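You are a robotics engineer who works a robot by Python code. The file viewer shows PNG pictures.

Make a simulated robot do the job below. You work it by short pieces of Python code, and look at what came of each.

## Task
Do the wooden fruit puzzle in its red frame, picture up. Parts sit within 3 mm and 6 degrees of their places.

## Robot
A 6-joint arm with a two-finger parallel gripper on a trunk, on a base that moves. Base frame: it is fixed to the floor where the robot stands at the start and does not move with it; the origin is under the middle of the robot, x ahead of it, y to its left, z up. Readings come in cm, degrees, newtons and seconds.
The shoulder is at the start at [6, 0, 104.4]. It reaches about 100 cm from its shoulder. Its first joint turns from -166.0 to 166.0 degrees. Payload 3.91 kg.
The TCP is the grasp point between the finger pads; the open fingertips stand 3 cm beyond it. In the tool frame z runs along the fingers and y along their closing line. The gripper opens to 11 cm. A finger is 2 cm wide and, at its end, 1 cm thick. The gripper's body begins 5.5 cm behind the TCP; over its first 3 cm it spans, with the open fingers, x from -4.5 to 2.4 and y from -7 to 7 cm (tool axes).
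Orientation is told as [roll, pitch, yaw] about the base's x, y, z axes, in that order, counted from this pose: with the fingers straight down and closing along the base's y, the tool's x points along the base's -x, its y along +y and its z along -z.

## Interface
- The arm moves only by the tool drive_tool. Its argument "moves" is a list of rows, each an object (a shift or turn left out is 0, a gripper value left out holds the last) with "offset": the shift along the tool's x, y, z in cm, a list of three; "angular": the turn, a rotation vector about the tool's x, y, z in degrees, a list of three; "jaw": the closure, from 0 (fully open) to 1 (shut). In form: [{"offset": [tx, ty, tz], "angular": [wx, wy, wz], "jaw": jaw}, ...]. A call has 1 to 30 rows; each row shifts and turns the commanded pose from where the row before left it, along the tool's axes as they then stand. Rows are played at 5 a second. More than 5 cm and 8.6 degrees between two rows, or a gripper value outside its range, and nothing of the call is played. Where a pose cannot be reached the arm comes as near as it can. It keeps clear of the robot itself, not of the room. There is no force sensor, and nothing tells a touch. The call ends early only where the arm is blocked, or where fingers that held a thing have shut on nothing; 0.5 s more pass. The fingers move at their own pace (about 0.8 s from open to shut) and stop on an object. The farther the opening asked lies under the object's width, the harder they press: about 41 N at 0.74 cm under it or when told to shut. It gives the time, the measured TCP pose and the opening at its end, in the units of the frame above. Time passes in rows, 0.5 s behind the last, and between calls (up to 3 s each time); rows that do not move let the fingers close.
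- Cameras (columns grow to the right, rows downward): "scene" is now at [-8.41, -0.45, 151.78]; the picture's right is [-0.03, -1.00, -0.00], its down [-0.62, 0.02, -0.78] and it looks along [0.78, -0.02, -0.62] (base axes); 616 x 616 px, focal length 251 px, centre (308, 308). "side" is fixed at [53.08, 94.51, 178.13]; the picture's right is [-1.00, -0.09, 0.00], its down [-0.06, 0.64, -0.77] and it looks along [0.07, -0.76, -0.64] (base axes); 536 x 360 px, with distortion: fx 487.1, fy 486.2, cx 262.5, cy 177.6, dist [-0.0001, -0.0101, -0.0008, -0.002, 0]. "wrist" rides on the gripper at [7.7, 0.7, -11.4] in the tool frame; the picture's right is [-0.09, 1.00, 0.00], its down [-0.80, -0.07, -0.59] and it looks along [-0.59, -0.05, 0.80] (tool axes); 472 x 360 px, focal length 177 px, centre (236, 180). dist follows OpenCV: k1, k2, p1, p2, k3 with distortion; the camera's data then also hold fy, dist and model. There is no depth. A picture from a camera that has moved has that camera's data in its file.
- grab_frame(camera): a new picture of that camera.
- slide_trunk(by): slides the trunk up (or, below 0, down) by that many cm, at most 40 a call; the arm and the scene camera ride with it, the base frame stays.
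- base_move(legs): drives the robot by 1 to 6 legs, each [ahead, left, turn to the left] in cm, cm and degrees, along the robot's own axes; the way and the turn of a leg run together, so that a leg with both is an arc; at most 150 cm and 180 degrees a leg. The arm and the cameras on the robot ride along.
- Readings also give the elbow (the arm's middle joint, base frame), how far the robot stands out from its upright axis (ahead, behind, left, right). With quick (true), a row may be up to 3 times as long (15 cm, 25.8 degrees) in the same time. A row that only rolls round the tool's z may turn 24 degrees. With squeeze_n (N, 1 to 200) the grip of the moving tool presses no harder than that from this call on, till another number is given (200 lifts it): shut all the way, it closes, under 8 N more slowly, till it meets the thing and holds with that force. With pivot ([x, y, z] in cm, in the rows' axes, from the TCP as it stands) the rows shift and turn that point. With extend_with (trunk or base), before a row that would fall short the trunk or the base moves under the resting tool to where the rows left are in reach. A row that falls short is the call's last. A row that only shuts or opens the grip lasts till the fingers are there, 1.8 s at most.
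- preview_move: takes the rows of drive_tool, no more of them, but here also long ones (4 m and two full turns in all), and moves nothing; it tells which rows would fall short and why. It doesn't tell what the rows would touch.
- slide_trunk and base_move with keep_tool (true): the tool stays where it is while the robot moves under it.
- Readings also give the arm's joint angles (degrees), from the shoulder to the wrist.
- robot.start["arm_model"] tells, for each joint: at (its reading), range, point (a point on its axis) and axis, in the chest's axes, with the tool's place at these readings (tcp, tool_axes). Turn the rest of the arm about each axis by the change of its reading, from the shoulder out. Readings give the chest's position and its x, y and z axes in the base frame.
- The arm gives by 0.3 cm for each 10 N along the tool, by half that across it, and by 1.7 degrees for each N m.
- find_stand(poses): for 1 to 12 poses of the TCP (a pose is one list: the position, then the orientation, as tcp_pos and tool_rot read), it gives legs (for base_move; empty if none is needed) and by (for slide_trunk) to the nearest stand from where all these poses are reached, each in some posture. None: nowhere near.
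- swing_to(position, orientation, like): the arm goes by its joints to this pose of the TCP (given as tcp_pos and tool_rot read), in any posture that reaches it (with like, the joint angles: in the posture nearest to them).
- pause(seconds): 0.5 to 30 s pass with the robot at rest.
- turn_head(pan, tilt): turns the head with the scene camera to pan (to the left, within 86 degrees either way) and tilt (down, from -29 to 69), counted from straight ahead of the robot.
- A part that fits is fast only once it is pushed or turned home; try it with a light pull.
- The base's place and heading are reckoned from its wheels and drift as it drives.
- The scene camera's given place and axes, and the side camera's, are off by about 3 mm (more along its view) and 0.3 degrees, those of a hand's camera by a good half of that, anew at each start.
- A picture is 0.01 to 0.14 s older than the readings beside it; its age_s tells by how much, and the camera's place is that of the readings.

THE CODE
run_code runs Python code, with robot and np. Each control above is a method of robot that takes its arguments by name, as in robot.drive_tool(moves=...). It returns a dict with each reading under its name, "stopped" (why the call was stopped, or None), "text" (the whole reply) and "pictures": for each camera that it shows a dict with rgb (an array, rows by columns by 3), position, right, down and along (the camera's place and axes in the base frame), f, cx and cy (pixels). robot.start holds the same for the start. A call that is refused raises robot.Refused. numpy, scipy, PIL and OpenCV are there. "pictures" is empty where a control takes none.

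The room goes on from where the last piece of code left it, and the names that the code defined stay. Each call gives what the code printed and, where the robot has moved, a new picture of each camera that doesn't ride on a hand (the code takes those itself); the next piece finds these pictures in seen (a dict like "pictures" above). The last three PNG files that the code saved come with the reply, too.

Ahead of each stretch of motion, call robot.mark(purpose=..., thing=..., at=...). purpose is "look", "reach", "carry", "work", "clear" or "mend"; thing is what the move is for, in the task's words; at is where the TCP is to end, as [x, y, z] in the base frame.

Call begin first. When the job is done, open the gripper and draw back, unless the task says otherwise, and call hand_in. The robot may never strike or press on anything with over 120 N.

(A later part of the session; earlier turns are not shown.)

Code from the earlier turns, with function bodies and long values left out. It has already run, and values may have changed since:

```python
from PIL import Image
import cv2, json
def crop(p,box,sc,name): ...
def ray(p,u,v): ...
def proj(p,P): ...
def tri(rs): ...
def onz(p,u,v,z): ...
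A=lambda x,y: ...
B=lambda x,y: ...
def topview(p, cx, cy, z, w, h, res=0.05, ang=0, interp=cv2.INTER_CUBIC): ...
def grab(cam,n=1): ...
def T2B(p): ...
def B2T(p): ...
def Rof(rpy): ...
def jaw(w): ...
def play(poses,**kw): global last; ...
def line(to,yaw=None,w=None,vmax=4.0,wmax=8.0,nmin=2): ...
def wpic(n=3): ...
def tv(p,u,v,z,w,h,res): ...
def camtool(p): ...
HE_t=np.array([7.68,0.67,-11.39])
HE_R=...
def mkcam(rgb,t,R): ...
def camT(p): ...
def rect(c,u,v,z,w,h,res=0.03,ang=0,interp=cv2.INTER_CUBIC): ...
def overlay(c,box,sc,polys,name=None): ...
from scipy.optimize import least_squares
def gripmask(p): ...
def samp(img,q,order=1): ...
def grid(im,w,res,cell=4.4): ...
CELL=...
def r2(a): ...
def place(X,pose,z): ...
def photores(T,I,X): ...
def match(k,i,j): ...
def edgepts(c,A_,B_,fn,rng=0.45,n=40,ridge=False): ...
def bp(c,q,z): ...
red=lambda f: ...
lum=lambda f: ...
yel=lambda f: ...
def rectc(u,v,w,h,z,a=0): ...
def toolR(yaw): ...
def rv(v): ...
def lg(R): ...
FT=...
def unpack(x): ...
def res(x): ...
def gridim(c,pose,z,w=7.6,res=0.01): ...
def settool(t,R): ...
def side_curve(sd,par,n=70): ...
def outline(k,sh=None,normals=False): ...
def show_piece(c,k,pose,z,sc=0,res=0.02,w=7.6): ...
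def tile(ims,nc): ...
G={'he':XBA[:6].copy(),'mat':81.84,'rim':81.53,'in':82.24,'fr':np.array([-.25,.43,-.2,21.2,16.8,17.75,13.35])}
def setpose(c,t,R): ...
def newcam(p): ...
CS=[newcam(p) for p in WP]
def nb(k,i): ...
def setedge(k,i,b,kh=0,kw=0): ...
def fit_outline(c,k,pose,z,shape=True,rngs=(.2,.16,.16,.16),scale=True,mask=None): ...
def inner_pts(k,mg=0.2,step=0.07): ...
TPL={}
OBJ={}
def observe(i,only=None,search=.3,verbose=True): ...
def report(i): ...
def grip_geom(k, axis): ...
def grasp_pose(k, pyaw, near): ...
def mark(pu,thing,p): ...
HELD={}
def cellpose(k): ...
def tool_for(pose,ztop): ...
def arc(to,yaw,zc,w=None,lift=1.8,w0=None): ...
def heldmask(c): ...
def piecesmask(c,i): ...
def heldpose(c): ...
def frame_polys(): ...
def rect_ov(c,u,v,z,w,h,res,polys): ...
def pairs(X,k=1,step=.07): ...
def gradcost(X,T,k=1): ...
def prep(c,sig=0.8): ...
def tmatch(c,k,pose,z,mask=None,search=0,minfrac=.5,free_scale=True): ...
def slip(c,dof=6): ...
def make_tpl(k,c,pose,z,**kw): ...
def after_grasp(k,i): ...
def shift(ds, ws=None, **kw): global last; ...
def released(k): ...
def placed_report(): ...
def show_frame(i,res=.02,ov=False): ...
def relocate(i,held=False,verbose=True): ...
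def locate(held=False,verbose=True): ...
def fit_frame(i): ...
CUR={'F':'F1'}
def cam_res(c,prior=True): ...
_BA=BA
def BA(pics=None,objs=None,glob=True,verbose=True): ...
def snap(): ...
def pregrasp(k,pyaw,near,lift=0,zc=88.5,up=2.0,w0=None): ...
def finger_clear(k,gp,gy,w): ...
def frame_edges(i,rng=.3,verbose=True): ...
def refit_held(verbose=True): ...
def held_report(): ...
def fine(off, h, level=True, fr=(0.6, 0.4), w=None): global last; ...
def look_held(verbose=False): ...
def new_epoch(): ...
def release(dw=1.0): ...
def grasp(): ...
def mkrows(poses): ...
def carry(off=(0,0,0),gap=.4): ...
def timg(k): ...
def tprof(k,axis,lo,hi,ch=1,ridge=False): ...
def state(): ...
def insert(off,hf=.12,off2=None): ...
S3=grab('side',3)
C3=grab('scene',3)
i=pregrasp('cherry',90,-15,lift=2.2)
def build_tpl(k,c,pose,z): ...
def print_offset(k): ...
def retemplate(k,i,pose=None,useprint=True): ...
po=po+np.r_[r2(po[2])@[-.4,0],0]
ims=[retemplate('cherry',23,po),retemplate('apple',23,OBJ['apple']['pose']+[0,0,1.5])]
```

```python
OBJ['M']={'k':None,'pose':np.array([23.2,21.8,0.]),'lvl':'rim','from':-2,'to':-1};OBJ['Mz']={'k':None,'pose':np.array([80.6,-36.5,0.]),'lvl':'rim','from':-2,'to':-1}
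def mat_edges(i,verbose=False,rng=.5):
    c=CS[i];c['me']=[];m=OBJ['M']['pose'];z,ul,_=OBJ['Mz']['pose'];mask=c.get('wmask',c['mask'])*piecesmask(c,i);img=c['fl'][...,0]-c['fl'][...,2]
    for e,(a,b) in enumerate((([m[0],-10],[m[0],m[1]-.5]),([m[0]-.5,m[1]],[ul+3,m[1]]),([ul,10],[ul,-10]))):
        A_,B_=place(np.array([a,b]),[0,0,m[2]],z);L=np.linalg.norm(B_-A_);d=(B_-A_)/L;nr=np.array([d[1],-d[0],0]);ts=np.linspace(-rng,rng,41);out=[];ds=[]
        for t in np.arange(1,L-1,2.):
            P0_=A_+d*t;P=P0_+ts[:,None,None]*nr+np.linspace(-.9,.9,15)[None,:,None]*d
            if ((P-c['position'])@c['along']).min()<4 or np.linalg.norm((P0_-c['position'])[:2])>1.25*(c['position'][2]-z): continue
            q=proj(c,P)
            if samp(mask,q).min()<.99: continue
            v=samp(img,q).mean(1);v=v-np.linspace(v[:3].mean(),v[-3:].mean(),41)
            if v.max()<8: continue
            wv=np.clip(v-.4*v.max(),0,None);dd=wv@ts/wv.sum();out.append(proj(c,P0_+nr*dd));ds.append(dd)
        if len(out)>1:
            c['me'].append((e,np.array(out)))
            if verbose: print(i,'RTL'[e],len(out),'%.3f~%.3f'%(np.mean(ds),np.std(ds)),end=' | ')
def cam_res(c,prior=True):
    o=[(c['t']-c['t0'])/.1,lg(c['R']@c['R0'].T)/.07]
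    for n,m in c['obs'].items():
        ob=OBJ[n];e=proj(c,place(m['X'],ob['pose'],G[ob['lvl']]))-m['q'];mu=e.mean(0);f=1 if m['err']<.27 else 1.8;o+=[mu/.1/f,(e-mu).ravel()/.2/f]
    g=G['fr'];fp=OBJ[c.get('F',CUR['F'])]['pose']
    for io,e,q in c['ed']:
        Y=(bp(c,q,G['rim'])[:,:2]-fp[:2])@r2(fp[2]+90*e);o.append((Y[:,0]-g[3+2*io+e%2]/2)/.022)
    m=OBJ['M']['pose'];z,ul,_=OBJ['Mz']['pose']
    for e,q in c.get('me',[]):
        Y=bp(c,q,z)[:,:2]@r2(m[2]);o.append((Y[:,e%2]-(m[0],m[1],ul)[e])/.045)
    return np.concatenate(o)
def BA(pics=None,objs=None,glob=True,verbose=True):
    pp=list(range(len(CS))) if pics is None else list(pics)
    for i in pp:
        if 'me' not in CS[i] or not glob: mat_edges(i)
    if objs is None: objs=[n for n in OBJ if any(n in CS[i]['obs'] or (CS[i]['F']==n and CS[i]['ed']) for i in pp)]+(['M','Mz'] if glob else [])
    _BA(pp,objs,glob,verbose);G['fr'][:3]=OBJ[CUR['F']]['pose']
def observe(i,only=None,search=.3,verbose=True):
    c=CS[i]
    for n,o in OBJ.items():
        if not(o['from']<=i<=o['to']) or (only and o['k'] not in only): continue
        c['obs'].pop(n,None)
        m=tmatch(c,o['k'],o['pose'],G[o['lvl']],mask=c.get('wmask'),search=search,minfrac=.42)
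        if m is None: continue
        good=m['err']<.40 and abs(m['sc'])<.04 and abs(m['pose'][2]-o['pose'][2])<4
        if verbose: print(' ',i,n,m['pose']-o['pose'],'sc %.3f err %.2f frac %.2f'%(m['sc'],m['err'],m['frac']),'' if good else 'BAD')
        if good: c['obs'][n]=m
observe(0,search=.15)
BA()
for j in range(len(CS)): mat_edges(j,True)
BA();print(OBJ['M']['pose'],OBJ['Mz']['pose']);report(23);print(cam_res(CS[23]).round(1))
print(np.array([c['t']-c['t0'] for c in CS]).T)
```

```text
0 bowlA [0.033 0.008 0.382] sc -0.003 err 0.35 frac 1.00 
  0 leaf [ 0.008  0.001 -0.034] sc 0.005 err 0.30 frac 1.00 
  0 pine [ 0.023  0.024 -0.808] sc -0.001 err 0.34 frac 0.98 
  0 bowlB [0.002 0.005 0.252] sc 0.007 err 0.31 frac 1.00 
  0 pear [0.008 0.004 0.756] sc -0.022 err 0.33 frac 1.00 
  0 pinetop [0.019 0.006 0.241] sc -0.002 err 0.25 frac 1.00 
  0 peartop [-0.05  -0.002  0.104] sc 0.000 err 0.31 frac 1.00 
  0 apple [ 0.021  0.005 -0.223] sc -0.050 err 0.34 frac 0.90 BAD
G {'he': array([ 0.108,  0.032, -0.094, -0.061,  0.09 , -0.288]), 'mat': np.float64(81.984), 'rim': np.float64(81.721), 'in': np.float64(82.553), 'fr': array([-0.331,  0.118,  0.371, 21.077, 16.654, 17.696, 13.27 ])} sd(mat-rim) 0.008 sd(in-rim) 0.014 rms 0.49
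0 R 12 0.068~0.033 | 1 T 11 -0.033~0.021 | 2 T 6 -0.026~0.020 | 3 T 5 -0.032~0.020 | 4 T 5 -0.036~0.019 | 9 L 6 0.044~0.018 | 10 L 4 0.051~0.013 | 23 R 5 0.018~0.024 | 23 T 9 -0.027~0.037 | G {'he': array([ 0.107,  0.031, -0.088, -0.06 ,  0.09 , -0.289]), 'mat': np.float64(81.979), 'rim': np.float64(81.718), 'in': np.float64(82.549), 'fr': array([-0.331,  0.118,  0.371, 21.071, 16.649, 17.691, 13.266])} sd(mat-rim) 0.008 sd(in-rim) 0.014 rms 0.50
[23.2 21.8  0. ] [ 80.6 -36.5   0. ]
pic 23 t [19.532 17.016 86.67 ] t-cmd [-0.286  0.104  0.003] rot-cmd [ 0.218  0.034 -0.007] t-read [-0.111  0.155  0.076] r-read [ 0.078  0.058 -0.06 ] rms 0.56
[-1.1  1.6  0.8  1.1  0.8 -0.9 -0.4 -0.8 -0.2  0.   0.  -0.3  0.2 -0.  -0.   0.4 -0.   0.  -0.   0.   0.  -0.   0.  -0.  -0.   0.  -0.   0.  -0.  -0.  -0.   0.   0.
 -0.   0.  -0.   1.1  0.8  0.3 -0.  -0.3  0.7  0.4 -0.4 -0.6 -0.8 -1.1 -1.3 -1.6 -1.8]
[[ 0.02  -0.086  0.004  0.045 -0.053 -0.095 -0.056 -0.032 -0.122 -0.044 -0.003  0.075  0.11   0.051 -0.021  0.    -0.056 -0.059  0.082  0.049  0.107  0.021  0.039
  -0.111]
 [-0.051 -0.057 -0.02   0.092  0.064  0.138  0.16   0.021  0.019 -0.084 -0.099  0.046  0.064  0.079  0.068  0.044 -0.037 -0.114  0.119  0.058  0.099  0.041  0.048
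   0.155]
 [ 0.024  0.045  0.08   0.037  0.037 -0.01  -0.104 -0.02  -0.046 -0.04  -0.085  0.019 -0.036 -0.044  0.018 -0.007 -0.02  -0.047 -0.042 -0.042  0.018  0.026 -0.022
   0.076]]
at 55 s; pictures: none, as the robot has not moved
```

```python
def sees(c,n): return n in c['obs'] or (c['F']==n and len(c['ed'])>0) or (n in('M','Mz') and len(c.get('me',[]))>0)
def _BA(pics,objs,glob=True,verbose=True):
    use=[i for i in range(len(CS)) if glob or i in pics or any(sees(CS[i],n) for n in objs)]
    ng=13 if glob else 0;N=ng+3*len(objs)+6*len(pics)
    def getg(): return np.r_[G['he'],G['mat'],G['rim'],G['in'],G['fr'][3:]]
    def setg(v):
        G.update({'he':v[:6].copy(),'mat':float(v[6]),'rim':float(v[7]),'in':float(v[8]),'fr':np.r_[G['fr'][:3],v[9:]]})
        for i in use: setpose(CS[i],CS[i]['t'],CS[i]['R'])
    def gres():
        cam=mkcam(None,HE_t+G['he'][:3],rv(G['he'][3:])@HE_R)
        return np.concatenate([G['he']/.18,[(G['in']-G['mat']-.56)/.05,(G['in']-G['rim']-.8)/.05,(G['fr'][5]-17.7)/.1,(G['fr'][3]-G['fr'][5]-G['fr'][4]+G['fr'][6])/.01,(G['fr'][3]-G['fr'][4]-4.4)/.02]]+[(proj(cam,P)-q)/.4 for P,q in FT])
    for it in range(7):
        r0={i:cam_res(CS[i]) for i in use};r0['g']=gres();J={i:np.zeros((len(v),N)) for i,v in r0.items()};h=1e-4
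        if glob:
            v=getg()
            for a in range(ng):
                v2=v.copy();v2[a]+=h;setg(v2)
                for i in use:J[i][:,a]=(cam_res(CS[i])-r0[i])/h
                J['g'][:,a]=(gres()-r0['g'])/h
            setg(v)
        for j,n in enumerate(objs):
            p0=OBJ[n]['pose'].copy()
            for a in range(3):
                OBJ[n]['pose']=p0+h*np.eye(3)[a]
                for i in use:
                    if sees(CS[i],n):J[i][:,ng+3*j+a]=(cam_res(CS[i])-r0[i])/h
            OBJ[n]['pose']=p0
        o0=ng+3*len(objs)
        for j,i in enumerate(pics):
            c=CS[i];t,R=c['t'].copy(),c['R'].copy()
            for a in range(6):
                d=h*np.eye(6)[a];setpose(c,t+d[:3],rv(d[3:])@R);J[i][:,o0+6*j+a]=(cam_res(c)-r0[i])/h
            setpose(c,t,R)
        Jm=np.vstack(list(J.values()));rr=np.concatenate(list(r0.values()));pri=np.concatenate([np.arange(len(v))<6 for v in r0.values()])
        w=np.ones(len(rr)) if it==0 and not glob else 1/np.sqrt(1+(rr/2)**2);w[pri]=1
        Hm=Jm.T@(Jm*w[:,None])+1e-4*np.eye(N);dx=-np.linalg.solve(Hm,Jm.T@(w*rr))
        if glob:setg(getg()+dx[:ng])
        for j,n in enumerate(objs):OBJ[n]['pose']=OBJ[n]['pose']+dx[ng+3*j:ng+3*j+3]
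        for j,i in enumerate(pics):
            d=dx[o0+6*j:o0+6*j+6];setpose(CS[i],CS[i]['t']+d[:3],rv(d[3:])@CS[i]['R'])
        if it>0 and abs(dx).max()<4e-3:break
    if glob and verbose: print('G',{k:np.round(v,3).tolist() for k,v in G.items()},'rms %.2f'%np.sqrt(np.mean(rr**2)))
def relocate(i,held=False,verbose=True):
    c=CS[i];setpose(c,c['t0'],c['R0'])
    if held: c['wmask']=c['mask']*heldmask(c);print('slip6',*slip(c),'slip3',slip(c,3)[0])
    c['pmask']=piecesmask(c,i)
    observe(i,verbose=False);frame_edges(i,.45,False)
    fresh=[n for n in c['obs'] if not any(n in d['obs'] for d in CS[:i])]
    BA([i],fresh,False);c['pmask']=piecesmask(c,i);observe(i,search=0.15,verbose=verbose);frame_edges(i,.25,verbose);BA([i],list(c['obs']),False);report(i);return i
BA();print(G['fr'],OBJ['F0']['pose'],OBJ['M']['pose'],OBJ['Mz']['pose']);report(23);print(cam_res(CS[23]).round(1));placed_report()
ims=[retemplate('cherry',23),retemplate('apple',23)];BA()
```

```text
G {'he': [0.128, 0.076, -0.169, -0.067, 0.098, -0.037], 'mat': 82.049, 'rim': 81.789, 'in': 82.624, 'fr': [-0.331, 0.118, 0.371, 21.107, 16.675, 17.721, 13.286]} rms 0.41
[-0.313  0.047  0.086 21.107 16.675 17.721 13.286] [-0.202  0.3   -0.455] [23.374 21.716  0.024] [ 80.644 -36.609   0.   ]
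pic 23 t [19.68  16.907 86.709] t-cmd [-0.137 -0.006  0.042] rot-cmd [ 0.165 -0.016  0.045] t-read [0.037 0.046 0.115] r-read [ 0.025  0.009 -0.008] rms 0.27
[ 0.4  0.5  1.2  0.4  0.1 -0.1  0.  -0.4 -0.5  0.5 -0.2 -0.3  0.4 -0.4  0.3  0.2  0.  -0.   0.2  0.1 -0.1  0.1 -0.1 -0.1  0.1 -0.1 -0.  -0.  -0.1 -0.2  0.2 -0.   0.1
  0.2 -0.2  0.   0.3  0.1 -0.2 -0.4 -0.6  0.3  0.1 -0.1 -0.2 -0.2 -0.3 -0.4 -0.5 -0.6]
    lemonP22 off [-0.076  0.069  0.368]
    bowlAP22 off [0.006 0.122 0.263]
    bowlBP off [ 0.16  -0.01  -0.696]
tpl cherry [  19.919   17.01  -106.47 ] px 0.112 sc -0.0113 err 0.016 200 [[0.14, -0.03, -0.02, -0.0], [-0.09, -0.05, 0.01, -0.01]]
print [-0.004 -0.011 -0.014] [1.055 2.13  3.157]
recentre cherry [-0.041  0.008]
tpl apple [12.356 13.845 51.399] px 0.087 sc -0.0065 err 0.009 234 [[-0.11, -0.05, 0.0, -0.0], [-0.07, -0.04, -0.03, -0.0], [-0.17, -0.04, 0.01, -0.0]]
print [0.068 0.065]
recentre apple [-0.004  0.   ]
G {'he': [0.128, 0.076, -0.17, -0.067, 0.098, -0.038], 'mat': 82.049, 'rim': 81.789, 'in': 82.624, 'fr': [-0.313, 0.047, 0.086, 21.108, 16.676, 17.722, 13.287]} rms 0.41
at 55 s; pictures: none, as the robot has not moved
```

```python
def inherit():
    prev={}
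    for n,o in OBJ.items():
        if o['lvl']=='in':
            if o['k'] in prev and not any(n in c['obs'] for c in CS): o['pose']=prev[o['k']].copy()
            prev[o['k']]=o['pose']
def placed_report():
    inherit()
    print('    '+' | '.join('%s%s %s'%(o['k'],'' if any(n in c['obs'] for c in CS) else '(old)',(o['pose']-cellpose(o['k'])).round(2)) for n,o in OBJ.items() if o['lvl']=='in' and o['to']==999))
settool(CS[-1]['t'],CS[-1]['R'])
Image.fromarray(grasp()).save('c.png');carry([.14,-.03,-.2])
```

```text
span 4.493698786427135 [(np.float64(1.79), 'apple'), (np.float64(8.62), 'frame')]
t 58.6 rows 5 cmd [20.06 17.16 84.69] -16.5 meas [20.09 17.01 84.65] [-0.2, 0.0] -16.4 w 4.42 stopped None J [16.3, 65.1, 0.0, 53.8, -0.1, 61.0, 0.5]
pic 24 t [20.071 17.09  84.729] t-cmd [ 0.012 -0.066  0.04 ] rot-cmd [ 0.007 -0.062  0.014] t-read [0.013 0.054 0.072] r-read [ 0.002  0.022 -0.037] rms 0.24
held tpl [ 0.042 -0.017 -0.169] 0.13 outline [ 0.024 -0.046  0.011] sc 0.0009 e 0.013
in tool [0.099 0.074 2.68 ]
refit [0.083 0.07  2.68 ] angle in hand -0.18 sc 0.0026 [0.001 0.001 0.001]
t 62.4 rows 17 cmd [ 6.35 -4.31 86.9 ] 90.1 meas [ 6.3  -4.29 86.9 ] [0.1, -0.3] 90.0 w 4.42 stopped None J [6.4, 41.6, 0.0, 103.4, 0.5, 35.0, -96.3]
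slip6 [ 0.019 -0.001  0.035 -0.015 -0.202 -0.015] 0.26 slip3 [ 13.117 -20.55    0.      0.      0.    -71.392]
  25 pear [0.004 0.007 0.432] sc -0.004 err 0.21 frac 1.00 
  25 apple [-0.005 -0.006  0.207] sc -0.007 err 0.15 frac 0.76 
  25 bowlBP [-0.004 -0.008 -0.027] sc 0.011 err 0.21 frac 0.48 
  edges 25 oT n12 0.002~0.004 | oB n3 -0.002~0.004 | iR n9 -0.012~0.006 | iT n10 -0.006~0.004
pic 25 t [ 6.302 -4.223 86.917] t-cmd [-0.05   0.083  0.014] rot-cmd [-0.036  0.18  -0.205] t-read [0.003 0.067 0.029] r-read [ 0.066 -0.107 -0.094] rms 0.42
G {'he': [0.127, 0.079, -0.174, -0.064, 0.106, -0.016], 'mat': 82.046, 'rim': 81.784, 'in': 82.623, 'fr': [-0.313, 0.047, 0.086, 21.111, 16.68, 17.725, 13.291]} rms 0.41
refit [0.08  0.069 2.686] angle in hand -0.20 sc 0.0032 [ 0.001  0.002 -0.006]
HELD off [ 0.079  0.051 -0.381] top above seat 1.60 tilt [-0.106  0.186]
    lemon(old) [-0.09  0.03  0.1 ] | bowlA(old) [-0.    0.06 -0.  ] | bowlB [ 0.15 -0.02 -0.59]
    here bowlBP [ 0.15  -0.03  -0.699]
at 62 s; pictures: scene, side, c.png, a.png
```

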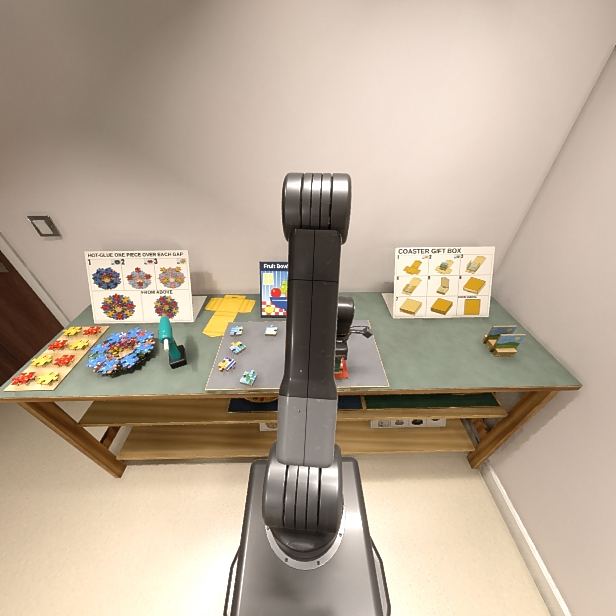

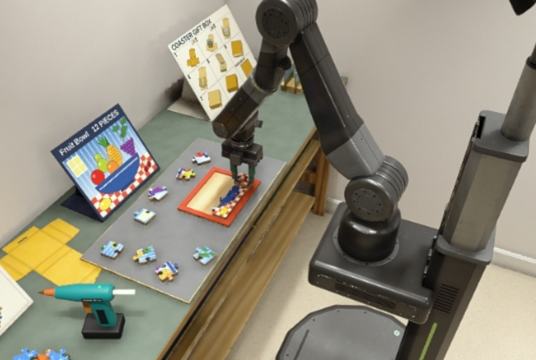

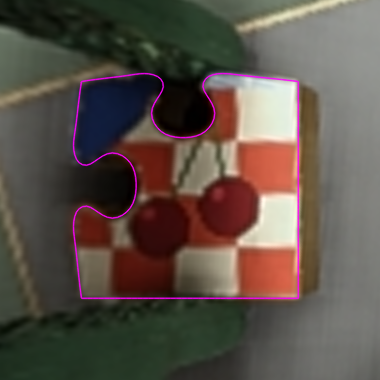

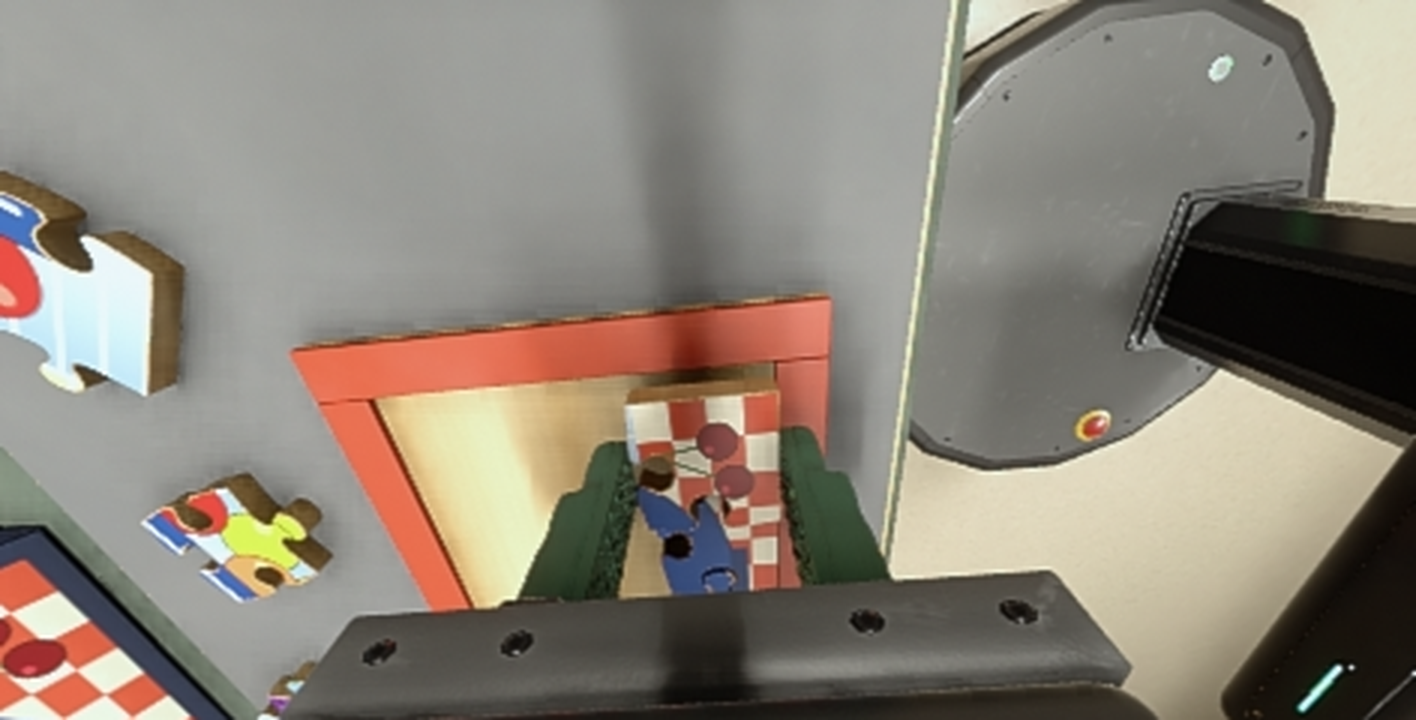

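```python
def slip(c,dof=6):
    X=HELD['X'];X3=np.c_[X,np.zeros(len(X))];gc=gradcost(X,HELD['fl']);E=np.eye(6) if dof==6 else np.eye(6)[[0,1,5]]
    def f(x):
        x=(x-10)@E;return gc(samp(c['fl'],proj(c,c['t']+(HELD['p']+(x[:3]+X3@rv(x[3:]*30).T)@HELD['R'].T)@c['R'].T)))
    so=least_squares(f,np.full(dof,10.),diff_step=3e-4,loss='soft_l1',f_scale=.3,bounds=(9.4,10.6));x=(so.x-10)@E;return np.r_[x[:3],x[3:]*30],round(np.sqrt(np.mean(so.fun**2)),2)
def engage(off,h=.88):
    fine(off,h,level=False,fr=([1,1,.15],[0,0,.45],[0,0,.4]));look_held()
    o,hh,s3,s6=state();ok=not(hh>h+.17 or abs(s3[:2]).max()>.025 or abs(s6[3:5]).max()>1.5);print('ENGAGED' if ok else 'NOT IN');return ok
def down(off,hf=.1,fr=([.5,.5,.6],[.5,.5,.4])):
    fine(off,hf,level=False,fr=fr);look_held()
    o,h,s3,s6=state();ok=not(h>hf+.15 or abs(s3[:2]).max()>.03 or abs(s6[3:5]).max()>1.8);print('DOWN' if ok else 'NOT DOWN');return ok
off=np.array([.15,-.04,-.35])
fine(off,1.35,level=False);look_held()
if abs(state()[0]-off)[:2].max()<.12: engage(off)
```

```text
t 63.2 moved [ 0.071 -0.091 -0.251] w 4.42 stopped None J [6.6, 42.0, 0.0, 103.4, 0.5, 34.6, -96.5]
slip6 [ 0.021 -0.001  0.038 -0.042 -0.236 -0.014] 0.26 slip3 [ 0.001 -0.     0.     0.     0.    -0.016]
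pic 26 t [ 6.451 -4.296 86.672] t-cmd [0.075 0.022 0.012] rot-cmd [-0.043  0.214 -0.2  ] t-read [-0.003  0.041  0.021] r-read [ 0.029 -0.029 -0.039] rms 0.30
HELD off [ 0.225 -0.018 -0.55 ] top above seat 1.36 tilt [-0.103  0.189]
    lemon(old) [-0.09  0.03  0.1 ] | bowlA(old) [-0.    0.06 -0.  ] | bowlB [ 0.16 -0.02 -0.7 ]
    here bowlBP [ 0.161 -0.017 -1.151]
t 64.1 moved [-0.075 -0.022 -0.482] w 4.42 stopped None J [6.5, 42.6, 0.0, 103.5, 0.6, 34.0, -96.9]
slip6 [ 0.021 -0.001  0.039 -0.026 -0.249 -0.003] 0.26 slip3 [ 0.001 -0.     0.     0.     0.    -0.001]
pic 27 t [ 6.378 -4.266 86.174] t-cmd [ 0.002  0.052 -0.016] rot-cmd [-0.112  0.294  0.316] t-read [0.057 0.01  0.035] r-read [ 0.027 -0.001  0.023] rms 0.35
HELD off [ 0.149  0.009 -0.035] top above seat 0.86 tilt [-0.172  0.269]
    lemon(old) [-0.09  0.03  0.1 ] | bowlA(old) [-0.    0.06 -0.  ] | bowlB [ 0.16 -0.02 -0.72]
    here bowlBP [ 0.16  -0.014 -0.911]
ENGAGED
at 64 s; pictures: scene, side, a.png
```

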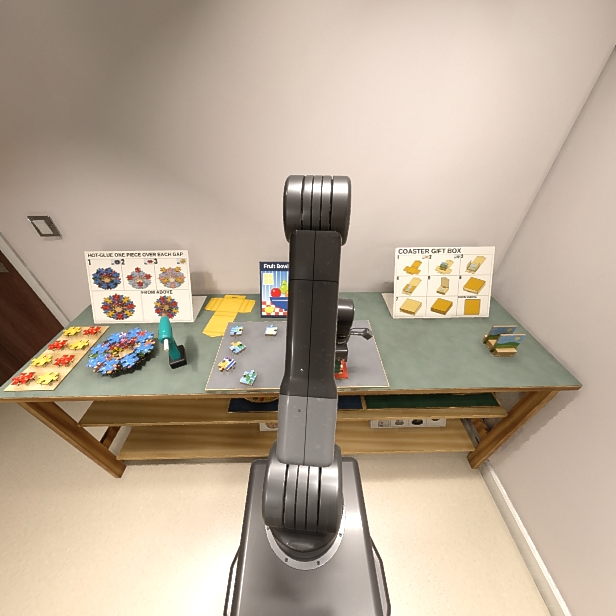

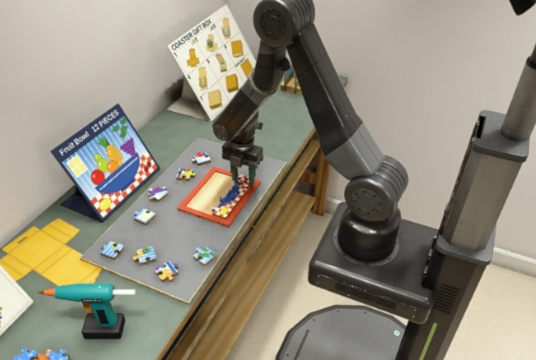

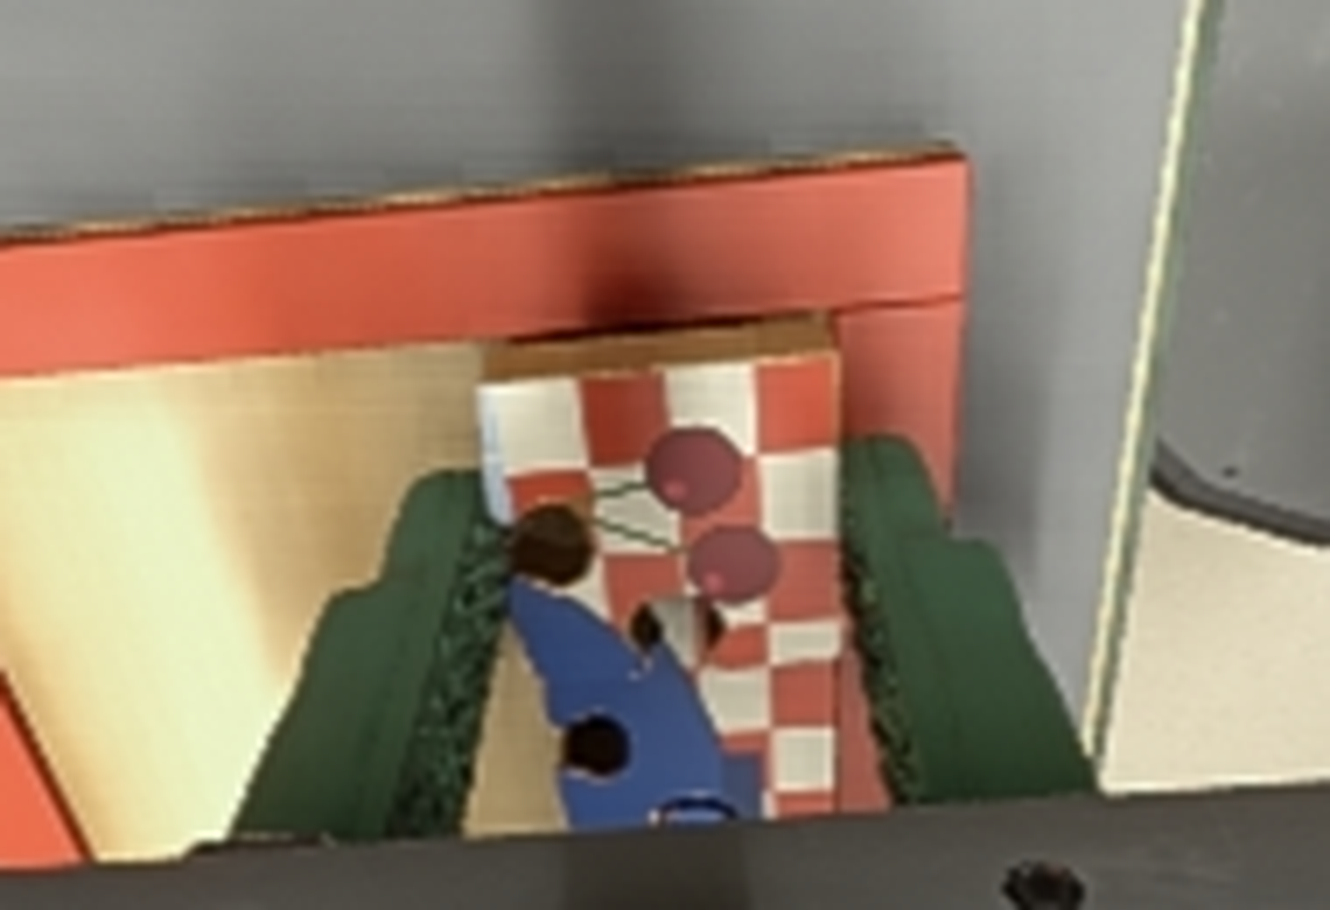

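```python
new_epoch()
if down([-.08,.04,0],.1,fr=([1,1,.25],[0,0,.45],[0,0,.3])): print(release())
```

```text
t 64.9 moved [-0.229  0.031 -0.764] w 4.42 stopped None J [6.1, 43.7, 0.0, 103.7, 0.6, 32.7, -96.5]
slip6 [ 0.021 -0.001  0.038 -0.006 -0.249 -0.01 ] 0.26 slip3 [ 0.001 -0.     0.     0.     0.    -0.002]
pic 28 t [ 6.094 -4.301 85.369] t-cmd [-0.055 -0.066 -0.041] rot-cmd [-0.14   0.311 -0.06 ] t-read [ 0.035  0.007 -0.047] r-read [-0.011 -0.013  0.012] rms 0.27
HELD off [-0.136 -0.027 -0.061] top above seat 0.06 tilt [-0.199  0.286]
    lemon(old) [-0.09  0.03  0.1 ] | bowlA(old) [-0.    0.06 -0.  ] | bowlB [-0.11 -0.03 -0.08]
    here bowlBP28 [-0.111 -0.031 -0.128]
DOWN
t 65.5 cmd [ 6.09 -4.3  85.37] meas [ 6.1  -4.24 85.35] [0.1, -0.4] 90.2 w 5.42 stopped None J [6.1, 43.8, 0.0, 103.6, 0.6, 32.8, -96.6]
  29 pear [0.001 0.002 0.254] sc -0.006 err 0.20 frac 1.00 
  29 bowlBP29 [ 0.007 -0.003  0.003] sc -0.005 err 0.14 frac 0.55 
  29 cherryP [-0.001  0.     0.002] sc 0.001 err 0.17 frac 1.00 
  edges 29 oT n11 0.001~0.006 | oB n2 -0.001~0.004 | iR n9 -0.001~0.004 | iT n8 0.002~0.004
pic 29 t [ 6.112 -4.3   85.29 ] t-cmd [ 0.018  0.001 -0.079] rot-cmd [-0.173  0.356 -0.005] t-read [ 0.041 -0.043 -0.08 ] r-read [-0.01  -0.026  0.007] rms 0.24
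    lemon(old) [-0.09  0.03  0.1 ] | bowlA(old) [-0.    0.06 -0.  ] | bowlB [-0.1  -0.02 -0.04] | cherry [-0.1  -0.04  0.04]
True
at 66 s; pictures: scene, side, a.png, b.png
```

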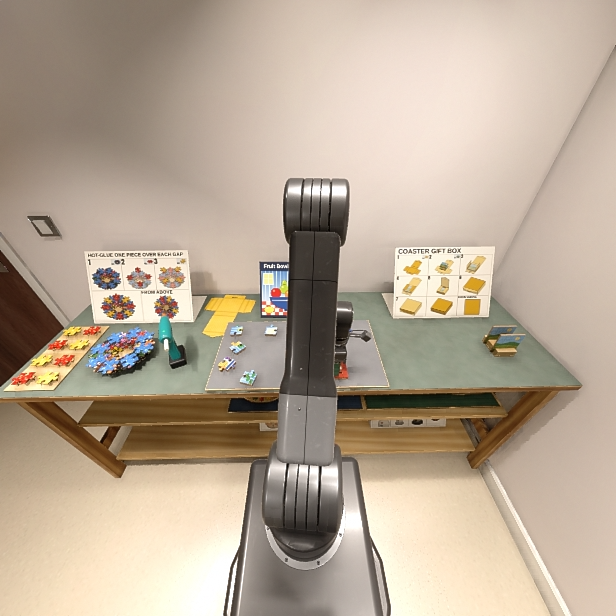

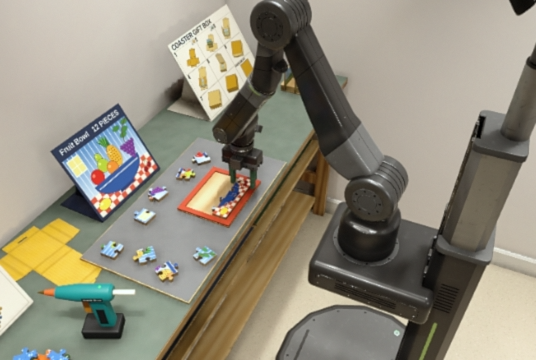

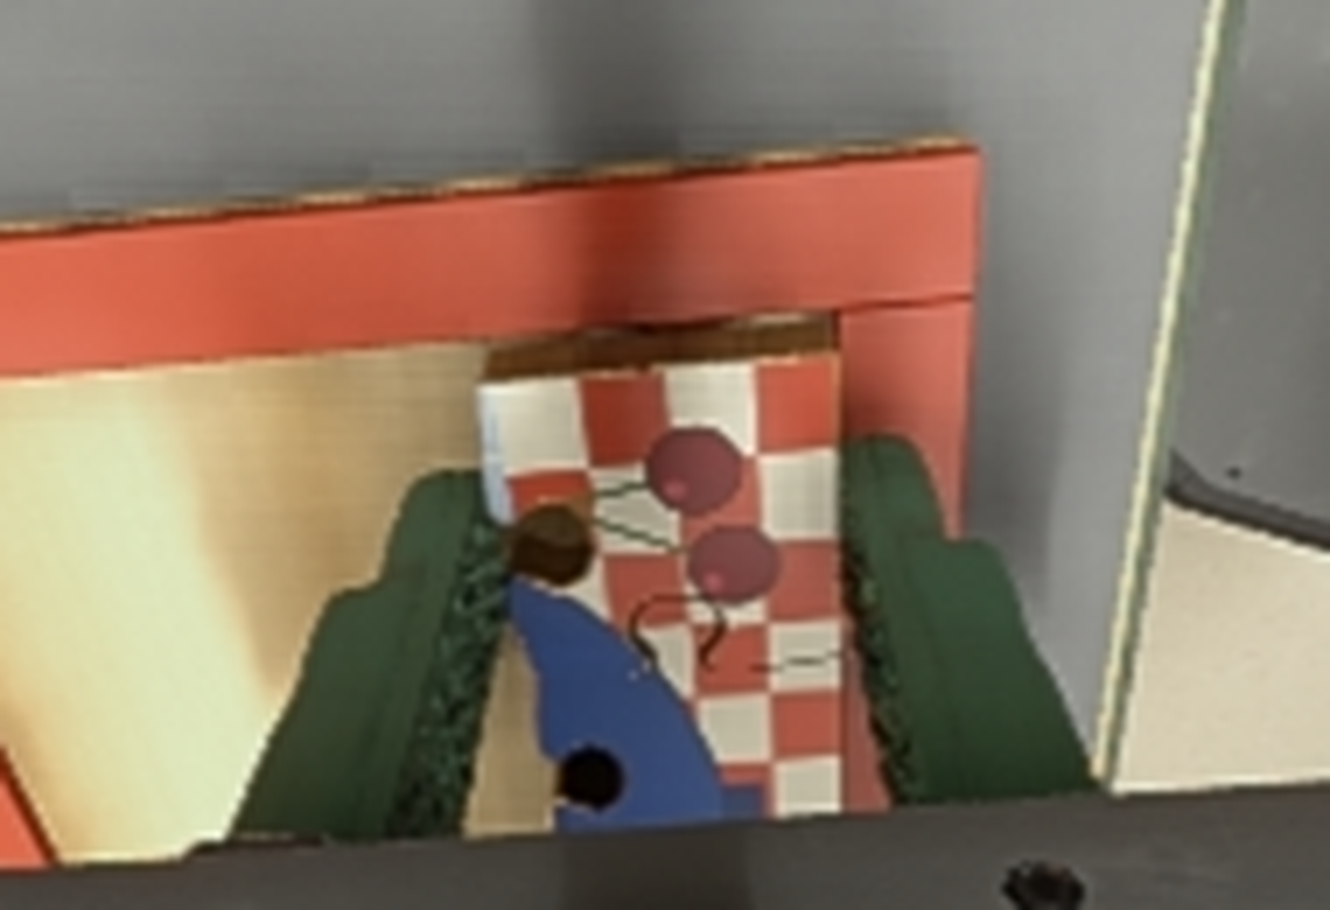

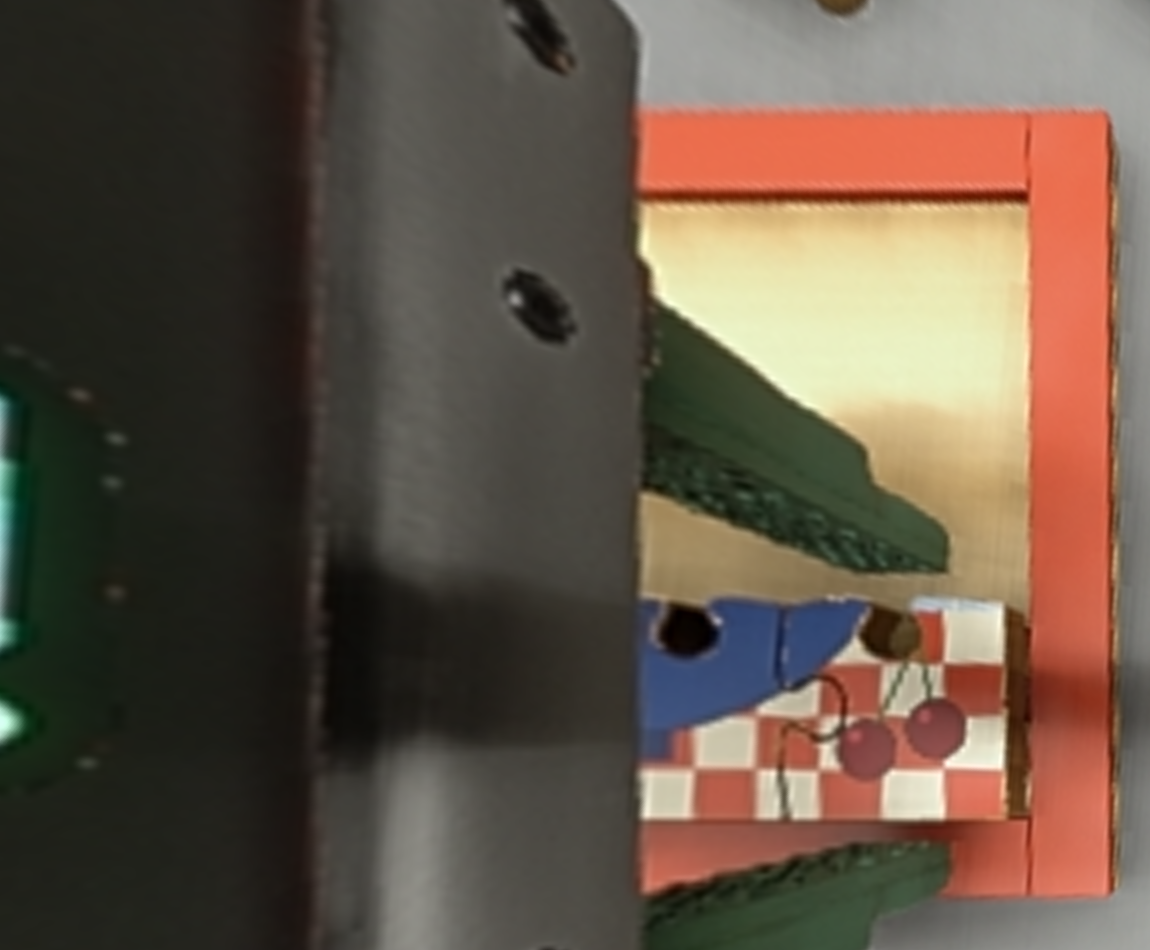

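```python
i=pregrasp('apple',0,51,lift=2.2)
Image.fromarray(grasp()).save('c.png');carry([-.06,.06,0]);Image.fromarray(show_frame(len(CS)-1)).save('b.png')
```

```text
t 67.6 rows 8 cmd [12.81 14.15 86.69] 51.5 meas [12.89 14.23 86.74] [-0.2, 0.1] 51.3 w 6.78 stopped None J [10.5, 57.7, 0.0, 66.3, -0.3, 55.6, -61.3]
  30 pinetop [-0.045  0.033  1.033] sc -0.034 err 0.29 frac 0.79 
  30 apple [ 0.008  0.009 -0.044] sc -0.005 err 0.16 frac 1.00 
  edges 30 oR n13 -0.016~0.002 | oT n12 -0.005~0.008 | oL n11 0.010~0.003 | iR n10 0.005~0.003 | iT n21 0.005~0.005 | iL n9 0.023~0.007
pic 30 t [12.851 14.14  86.756] t-cmd [ 0.038 -0.01   0.07 ] rot-cmd [ 0.125 -0.318 -0.201] t-read [-0.003  0.029 -0.004] r-read [ 0.029 -0.113 -0.047] rms 0.53
    lemon(old) [-0.09  0.03  0.1 ] | bowlA(old) [-0.    0.06 -0.  ] | bowlB [-0.1  -0.02 -0.04] | cherry [-0.1  -0.04  0.04]
span 5.418423420181053 [(np.float64(1.7), 'frame'), (np.float64(3.83), 'pear')]
t 70.7 rows 5 cmd [12.81 14.15 84.69] 51.5 meas [12.7  14.28 84.7 ] [0.3, -0.4] 51.7 w 5.34 stopped None J [10.7, 59.7, 0.0, 65.9, 0.5, 54.4, -62.5]
pic 31 t [12.755 14.209 84.816] t-cmd [-0.059  0.057  0.13 ] rot-cmd [0.014 0.409 0.265] t-read [ 0.04  -0.064  0.009] r-read [ 0.046 -0.064  0.03 ] rms 0.83
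held tpl [-0.038  0.047 -0.065] 0.16 outline [-0.039  0.047  0.054] sc -0.0046 e 0.015
in tool [-0.124  0.525  2.773]
refit [-0.124  0.525  2.773] angle in hand -0.33 sc 0.0002 [0.    0.    0.003]
t 73.2 rows 10 cmd [-6.43 -0.04 86.99] 0.4 meas [-6.45 -0.19 86.83] [-0.2, -0.1] 0.4 w 5.34 stopped None J [-10.7, 43.6, 0.0, 99.0, -0.3, 37.4, 10.8]
slip6 [ 0.     0.011 -0.013 -0.02   0.308  0.013] 0.24 slip3 [0.    0.002 0.    0.    0.    0.001]
  32 leaf [0.001 0.001 0.106] sc 0.000 err 0.12 frac 0.65 
  32 pinetop [ 0.013  0.007 -0.104] sc -0.003 err 0.20 frac 1.00 
  32 peartop [-0.051  0.007 -0.063] sc -0.002 err 0.26 frac 1.00 
  32 lemonP29 [ 0.001 -0.001 -0.002] sc -0.009 err 0.19 frac 0.98 
  32 bowlAP29 [-0.    -0.     0.006] sc -0.000 err 0.17 frac 1.00 
  32 bowlBP29 [-0.003  0.009  0.099] sc 0.004 err 0.13 frac 1.00 
  32 cherryP [0.016 0.006 0.086] sc 0.004 err 0.18 frac 1.00 
  edges 32 oR n17 -0.003~0.009 | oL n8 -0.004~0.011 | oB n25 0.000~0.011 | iR n9 0.003~0.004
pic 32 t [-6.47  -0.232 86.858] t-cmd [-0.038 -0.19  -0.136] rot-cmd [ 0.077 -0.236  0.015] t-read [-0.004 -0.014 -0.036] r-read [ 0.027 -0.086 -0.01 ] rms 0.41
G {'he': [0.128, 0.084, -0.183, -0.051, 0.12, -0.012], 'mat': 82.052, 'rim': 81.79, 'in': 82.636, 'fr': [-0.31, 0.042, 0.073, 21.116, 16.687, 17.727, 13.295]} rms 0.43
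refit [-0.12   0.527  2.768] angle in hand -0.34 sc 0.0004 [-0.     0.     0.001]
HELD off [-0.074 -0.143  0.015] top above seat 1.46 tilt [-0.267 -0.468]
    lemon [-0.05  0.02  0.72] | bowlA [-0.05  0.05 -0.23] | bowlB [-0.1  -0.02 -0.03] | cherry [-0.09 -0.04  0.1 ]
    here lemonP29 [-0.049  0.015  0.576]
    here bowlAP29 [-0.045  0.046 -0.222]
    here bowlBP29 [-0.1   -0.018  0.077]
    here cherryP [-0.092 -0.04   0.112]
at 73 s; pictures: scene, side, c.png, a.png, b.png
```

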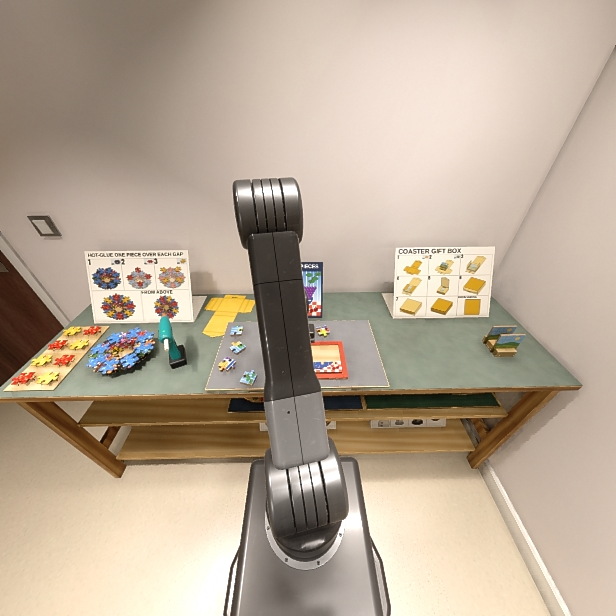

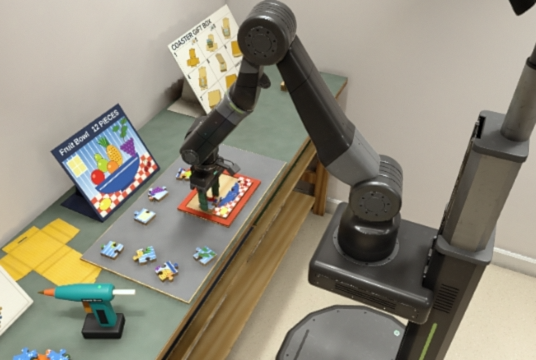

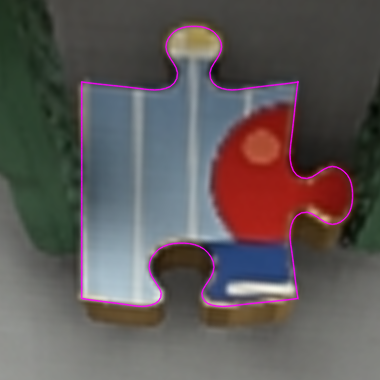

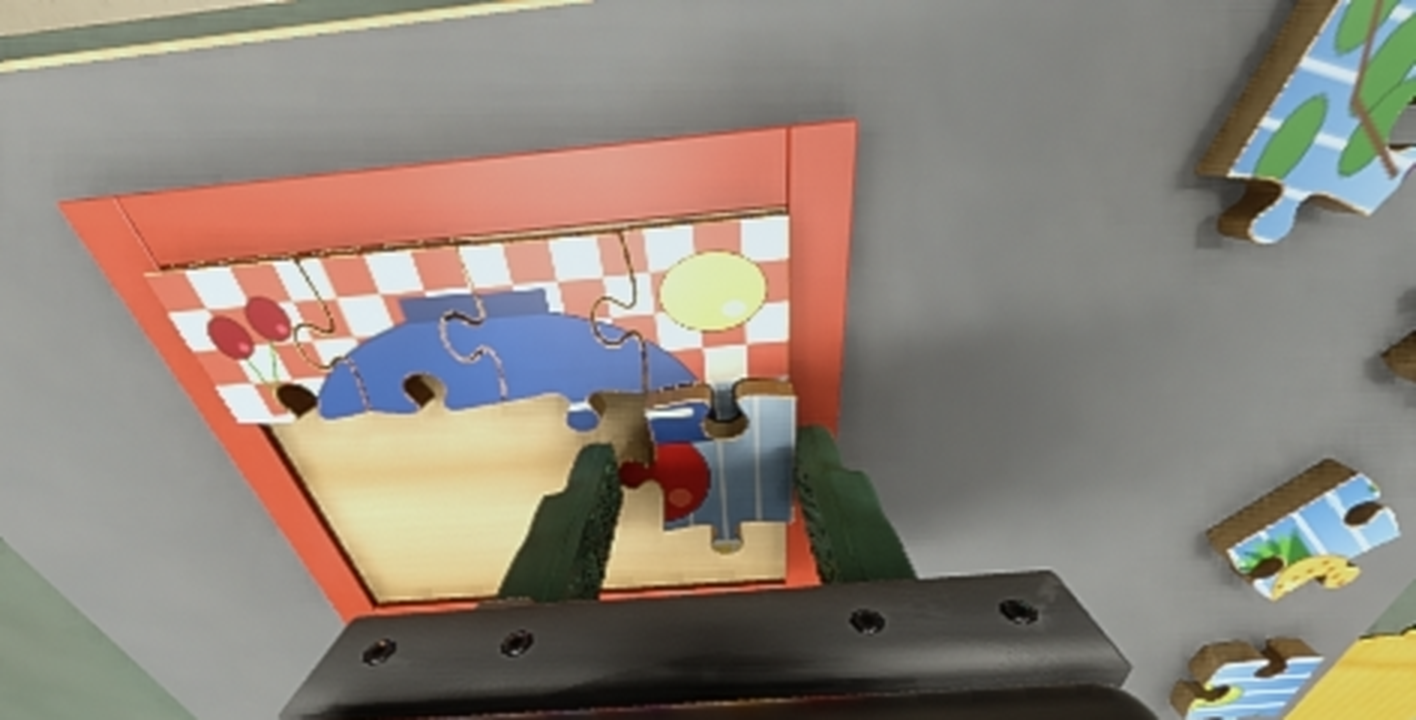

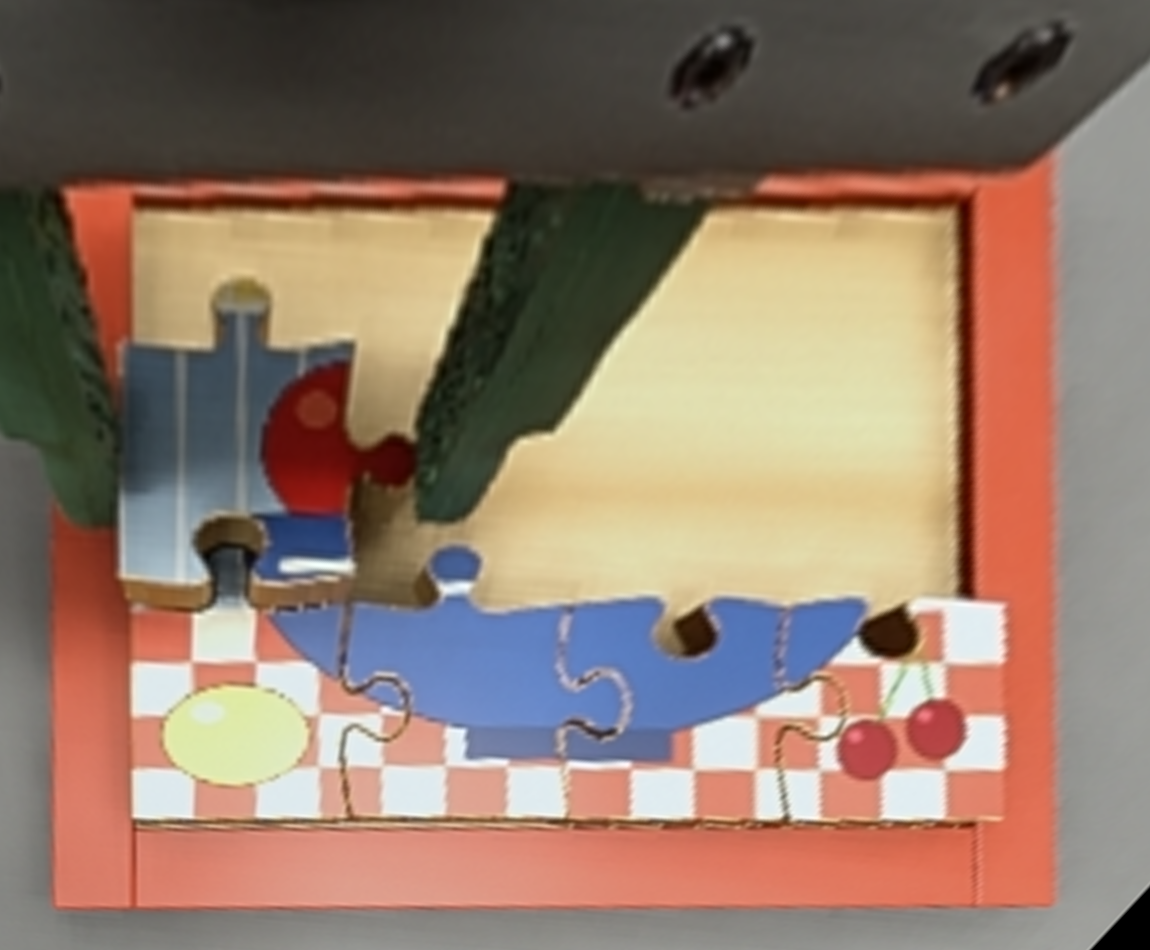

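```python
def held_report():
    p,a,rr=heldpose(CS[-1]);print('HELD off',np.r_[p[:2],a]-cellpose(HELD['k']),'top above seat %.2f'%(p[2]-G['in']),'tilt',rr[:2]);placed_report()
off=np.array([-.08,.06,.2])
fine(off,1.35,level=True);look_held()
if abs(state()[0]-off)[:2].max()<.12 and engage(off):
    new_epoch()
    if down([.0,.04,0],.1,fr=([1,1,.3],[0,0,.4],[0,0,.3])): print(release())
```

```text
t 74.0 moved [ 0.018  0.192 -0.112] w 5.34 stopped None J [-10.4, 43.8, 0.0, 98.7, 0.4, 36.9, 10.0]
slip6 [-0.     0.009 -0.01  -0.04   0.243  0.008] 0.25 slip3 [-0.     0.002  0.     0.     0.    -0.004]
pic 33 t [-6.511  0.025 86.733] t-cmd [-0.06   0.064 -0.018] rot-cmd [ 0.518  0.305 -0.133] t-read [0.026 0.005 0.057] r-read [ 0.041 -0.038 -0.043] rms 0.41
HELD off [-0.142  0.134  0.066] top above seat 1.33 tilt [0.174 0.048]
    lemon [-0.05  0.02  0.65] | bowlA [-0.05  0.05 -0.23] | bowlB [-0.1  -0.02 -0.06] | cherry [-0.09 -0.04  0.1 ]
t 75.0 moved [ 0.063 -0.072 -0.453] w 5.34 stopped None J [-10.5, 44.4, 0.0, 98.7, 0.3, 36.4, 10.1]
slip6 [ 0.     0.006 -0.006 -0.06   0.235  0.013] 0.25 slip3 [0.    0.002 0.    0.    0.    0.005]
pic 34 t [-6.547  0.04  86.283] t-cmd [-0.098  0.087  0.003] rot-cmd [ 0.511  0.29  -0.121] t-read [ 0.009 -0.13   0.011] r-read [ 0.083 -0.089 -0.064] rms 1.53
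HELD off [-0.177  0.148  0.077] top above seat 0.88 tilt [0.167 0.034]
    lemon [-0.05  0.03  1.13] | bowlA [-0.04  0.06 -0.32] | bowlB [-0.09 -0.01 -0.33] | cherry [-0.09 -0.04  0.11]
ENGAGED
t 76.1 moved [ 0.177 -0.109 -0.783] w 5.34 stopped None J [-10.3, 45.3, 0.0, 99.0, 0.4, 35.1, 9.8]
slip6 [-0.     0.004 -0.001 -0.042  0.199 -0.001] 0.25 slip3 [-0.     0.002  0.     0.     0.    -0.013]
pic 35 t [-6.376 -0.063 85.494] t-cmd [-0.006  0.006 -0.007] rot-cmd [0.536 0.304 0.084] t-read [-0.042  0.007 -0.028] r-read [ 0.038 -0.042 -0.016] rms 0.38
HELD off [-0.007  0.046  0.082] top above seat 0.09 tilt [0.192 0.048]
    lemon [-0.01  0.1   1.52] | bowlA [-0.03  0.16 -0.39] | bowlB [-0.07  0.04 -1.  ] | cherry [-0.09 -0.04  0.12]
DOWN
t 76.6 cmd [-6.38 -0.06 85.49] meas [-6.44 -0.14 85.65] [0.3, -0.4] 0.6 w 6.36 stopped None J [-10.3, 45.3, 0.0, 99.0, 0.4, 35.2, 9.9]
  36 pinetop [0.006 0.005 0.041] sc -0.008 err 0.21 frac 0.96 
  36 peartop [-0.015  0.004 -0.009] sc 0.002 err 0.26 frac 1.00 
  36 lemonP36 [ 0.001 -0.001 -0.002] sc -0.007 err 0.18 frac 1.00 
  36 bowlAP36 [-0.     0.     0.006] sc 0.000 err 0.16 frac 0.99 
  36 bowlBP36 [-0.001  0.003  0.036] sc 0.003 err 0.12 frac 1.00 
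  36 cherryP36 [-0.002  0.002 -0.001] sc 0.004 err 0.20 frac 1.00 
  36 appleP [-0.     0.    -0.001] sc 0.000 err 0.20 frac 1.00 
  edges 36 oR n17 -0.002~0.009 | oL n7 -0.005~0.010 | oB n24 -0.004~0.011 | iR n8 -0.002~0.002
pic 36 t [-6.411 -0.08  85.52 ] t-cmd [-0.034 -0.017  0.026] rot-cmd [ 0.466  0.283 -0.002] t-read [-0.047  0.003 -0.032] r-read [ 0.046 -0.054 -0.021] rms 0.34
    lemon [-0.02  0.08  1.31] | bowlA [-0.02  0.15 -0.68] | bowlB [-0.07  0.04 -1.05] | cherry [-0.09 -0.04  0.18] | apple [-0.03  0.08  0.05]
True
at 77 s; pictures: scene, side, a.png, b.png
```

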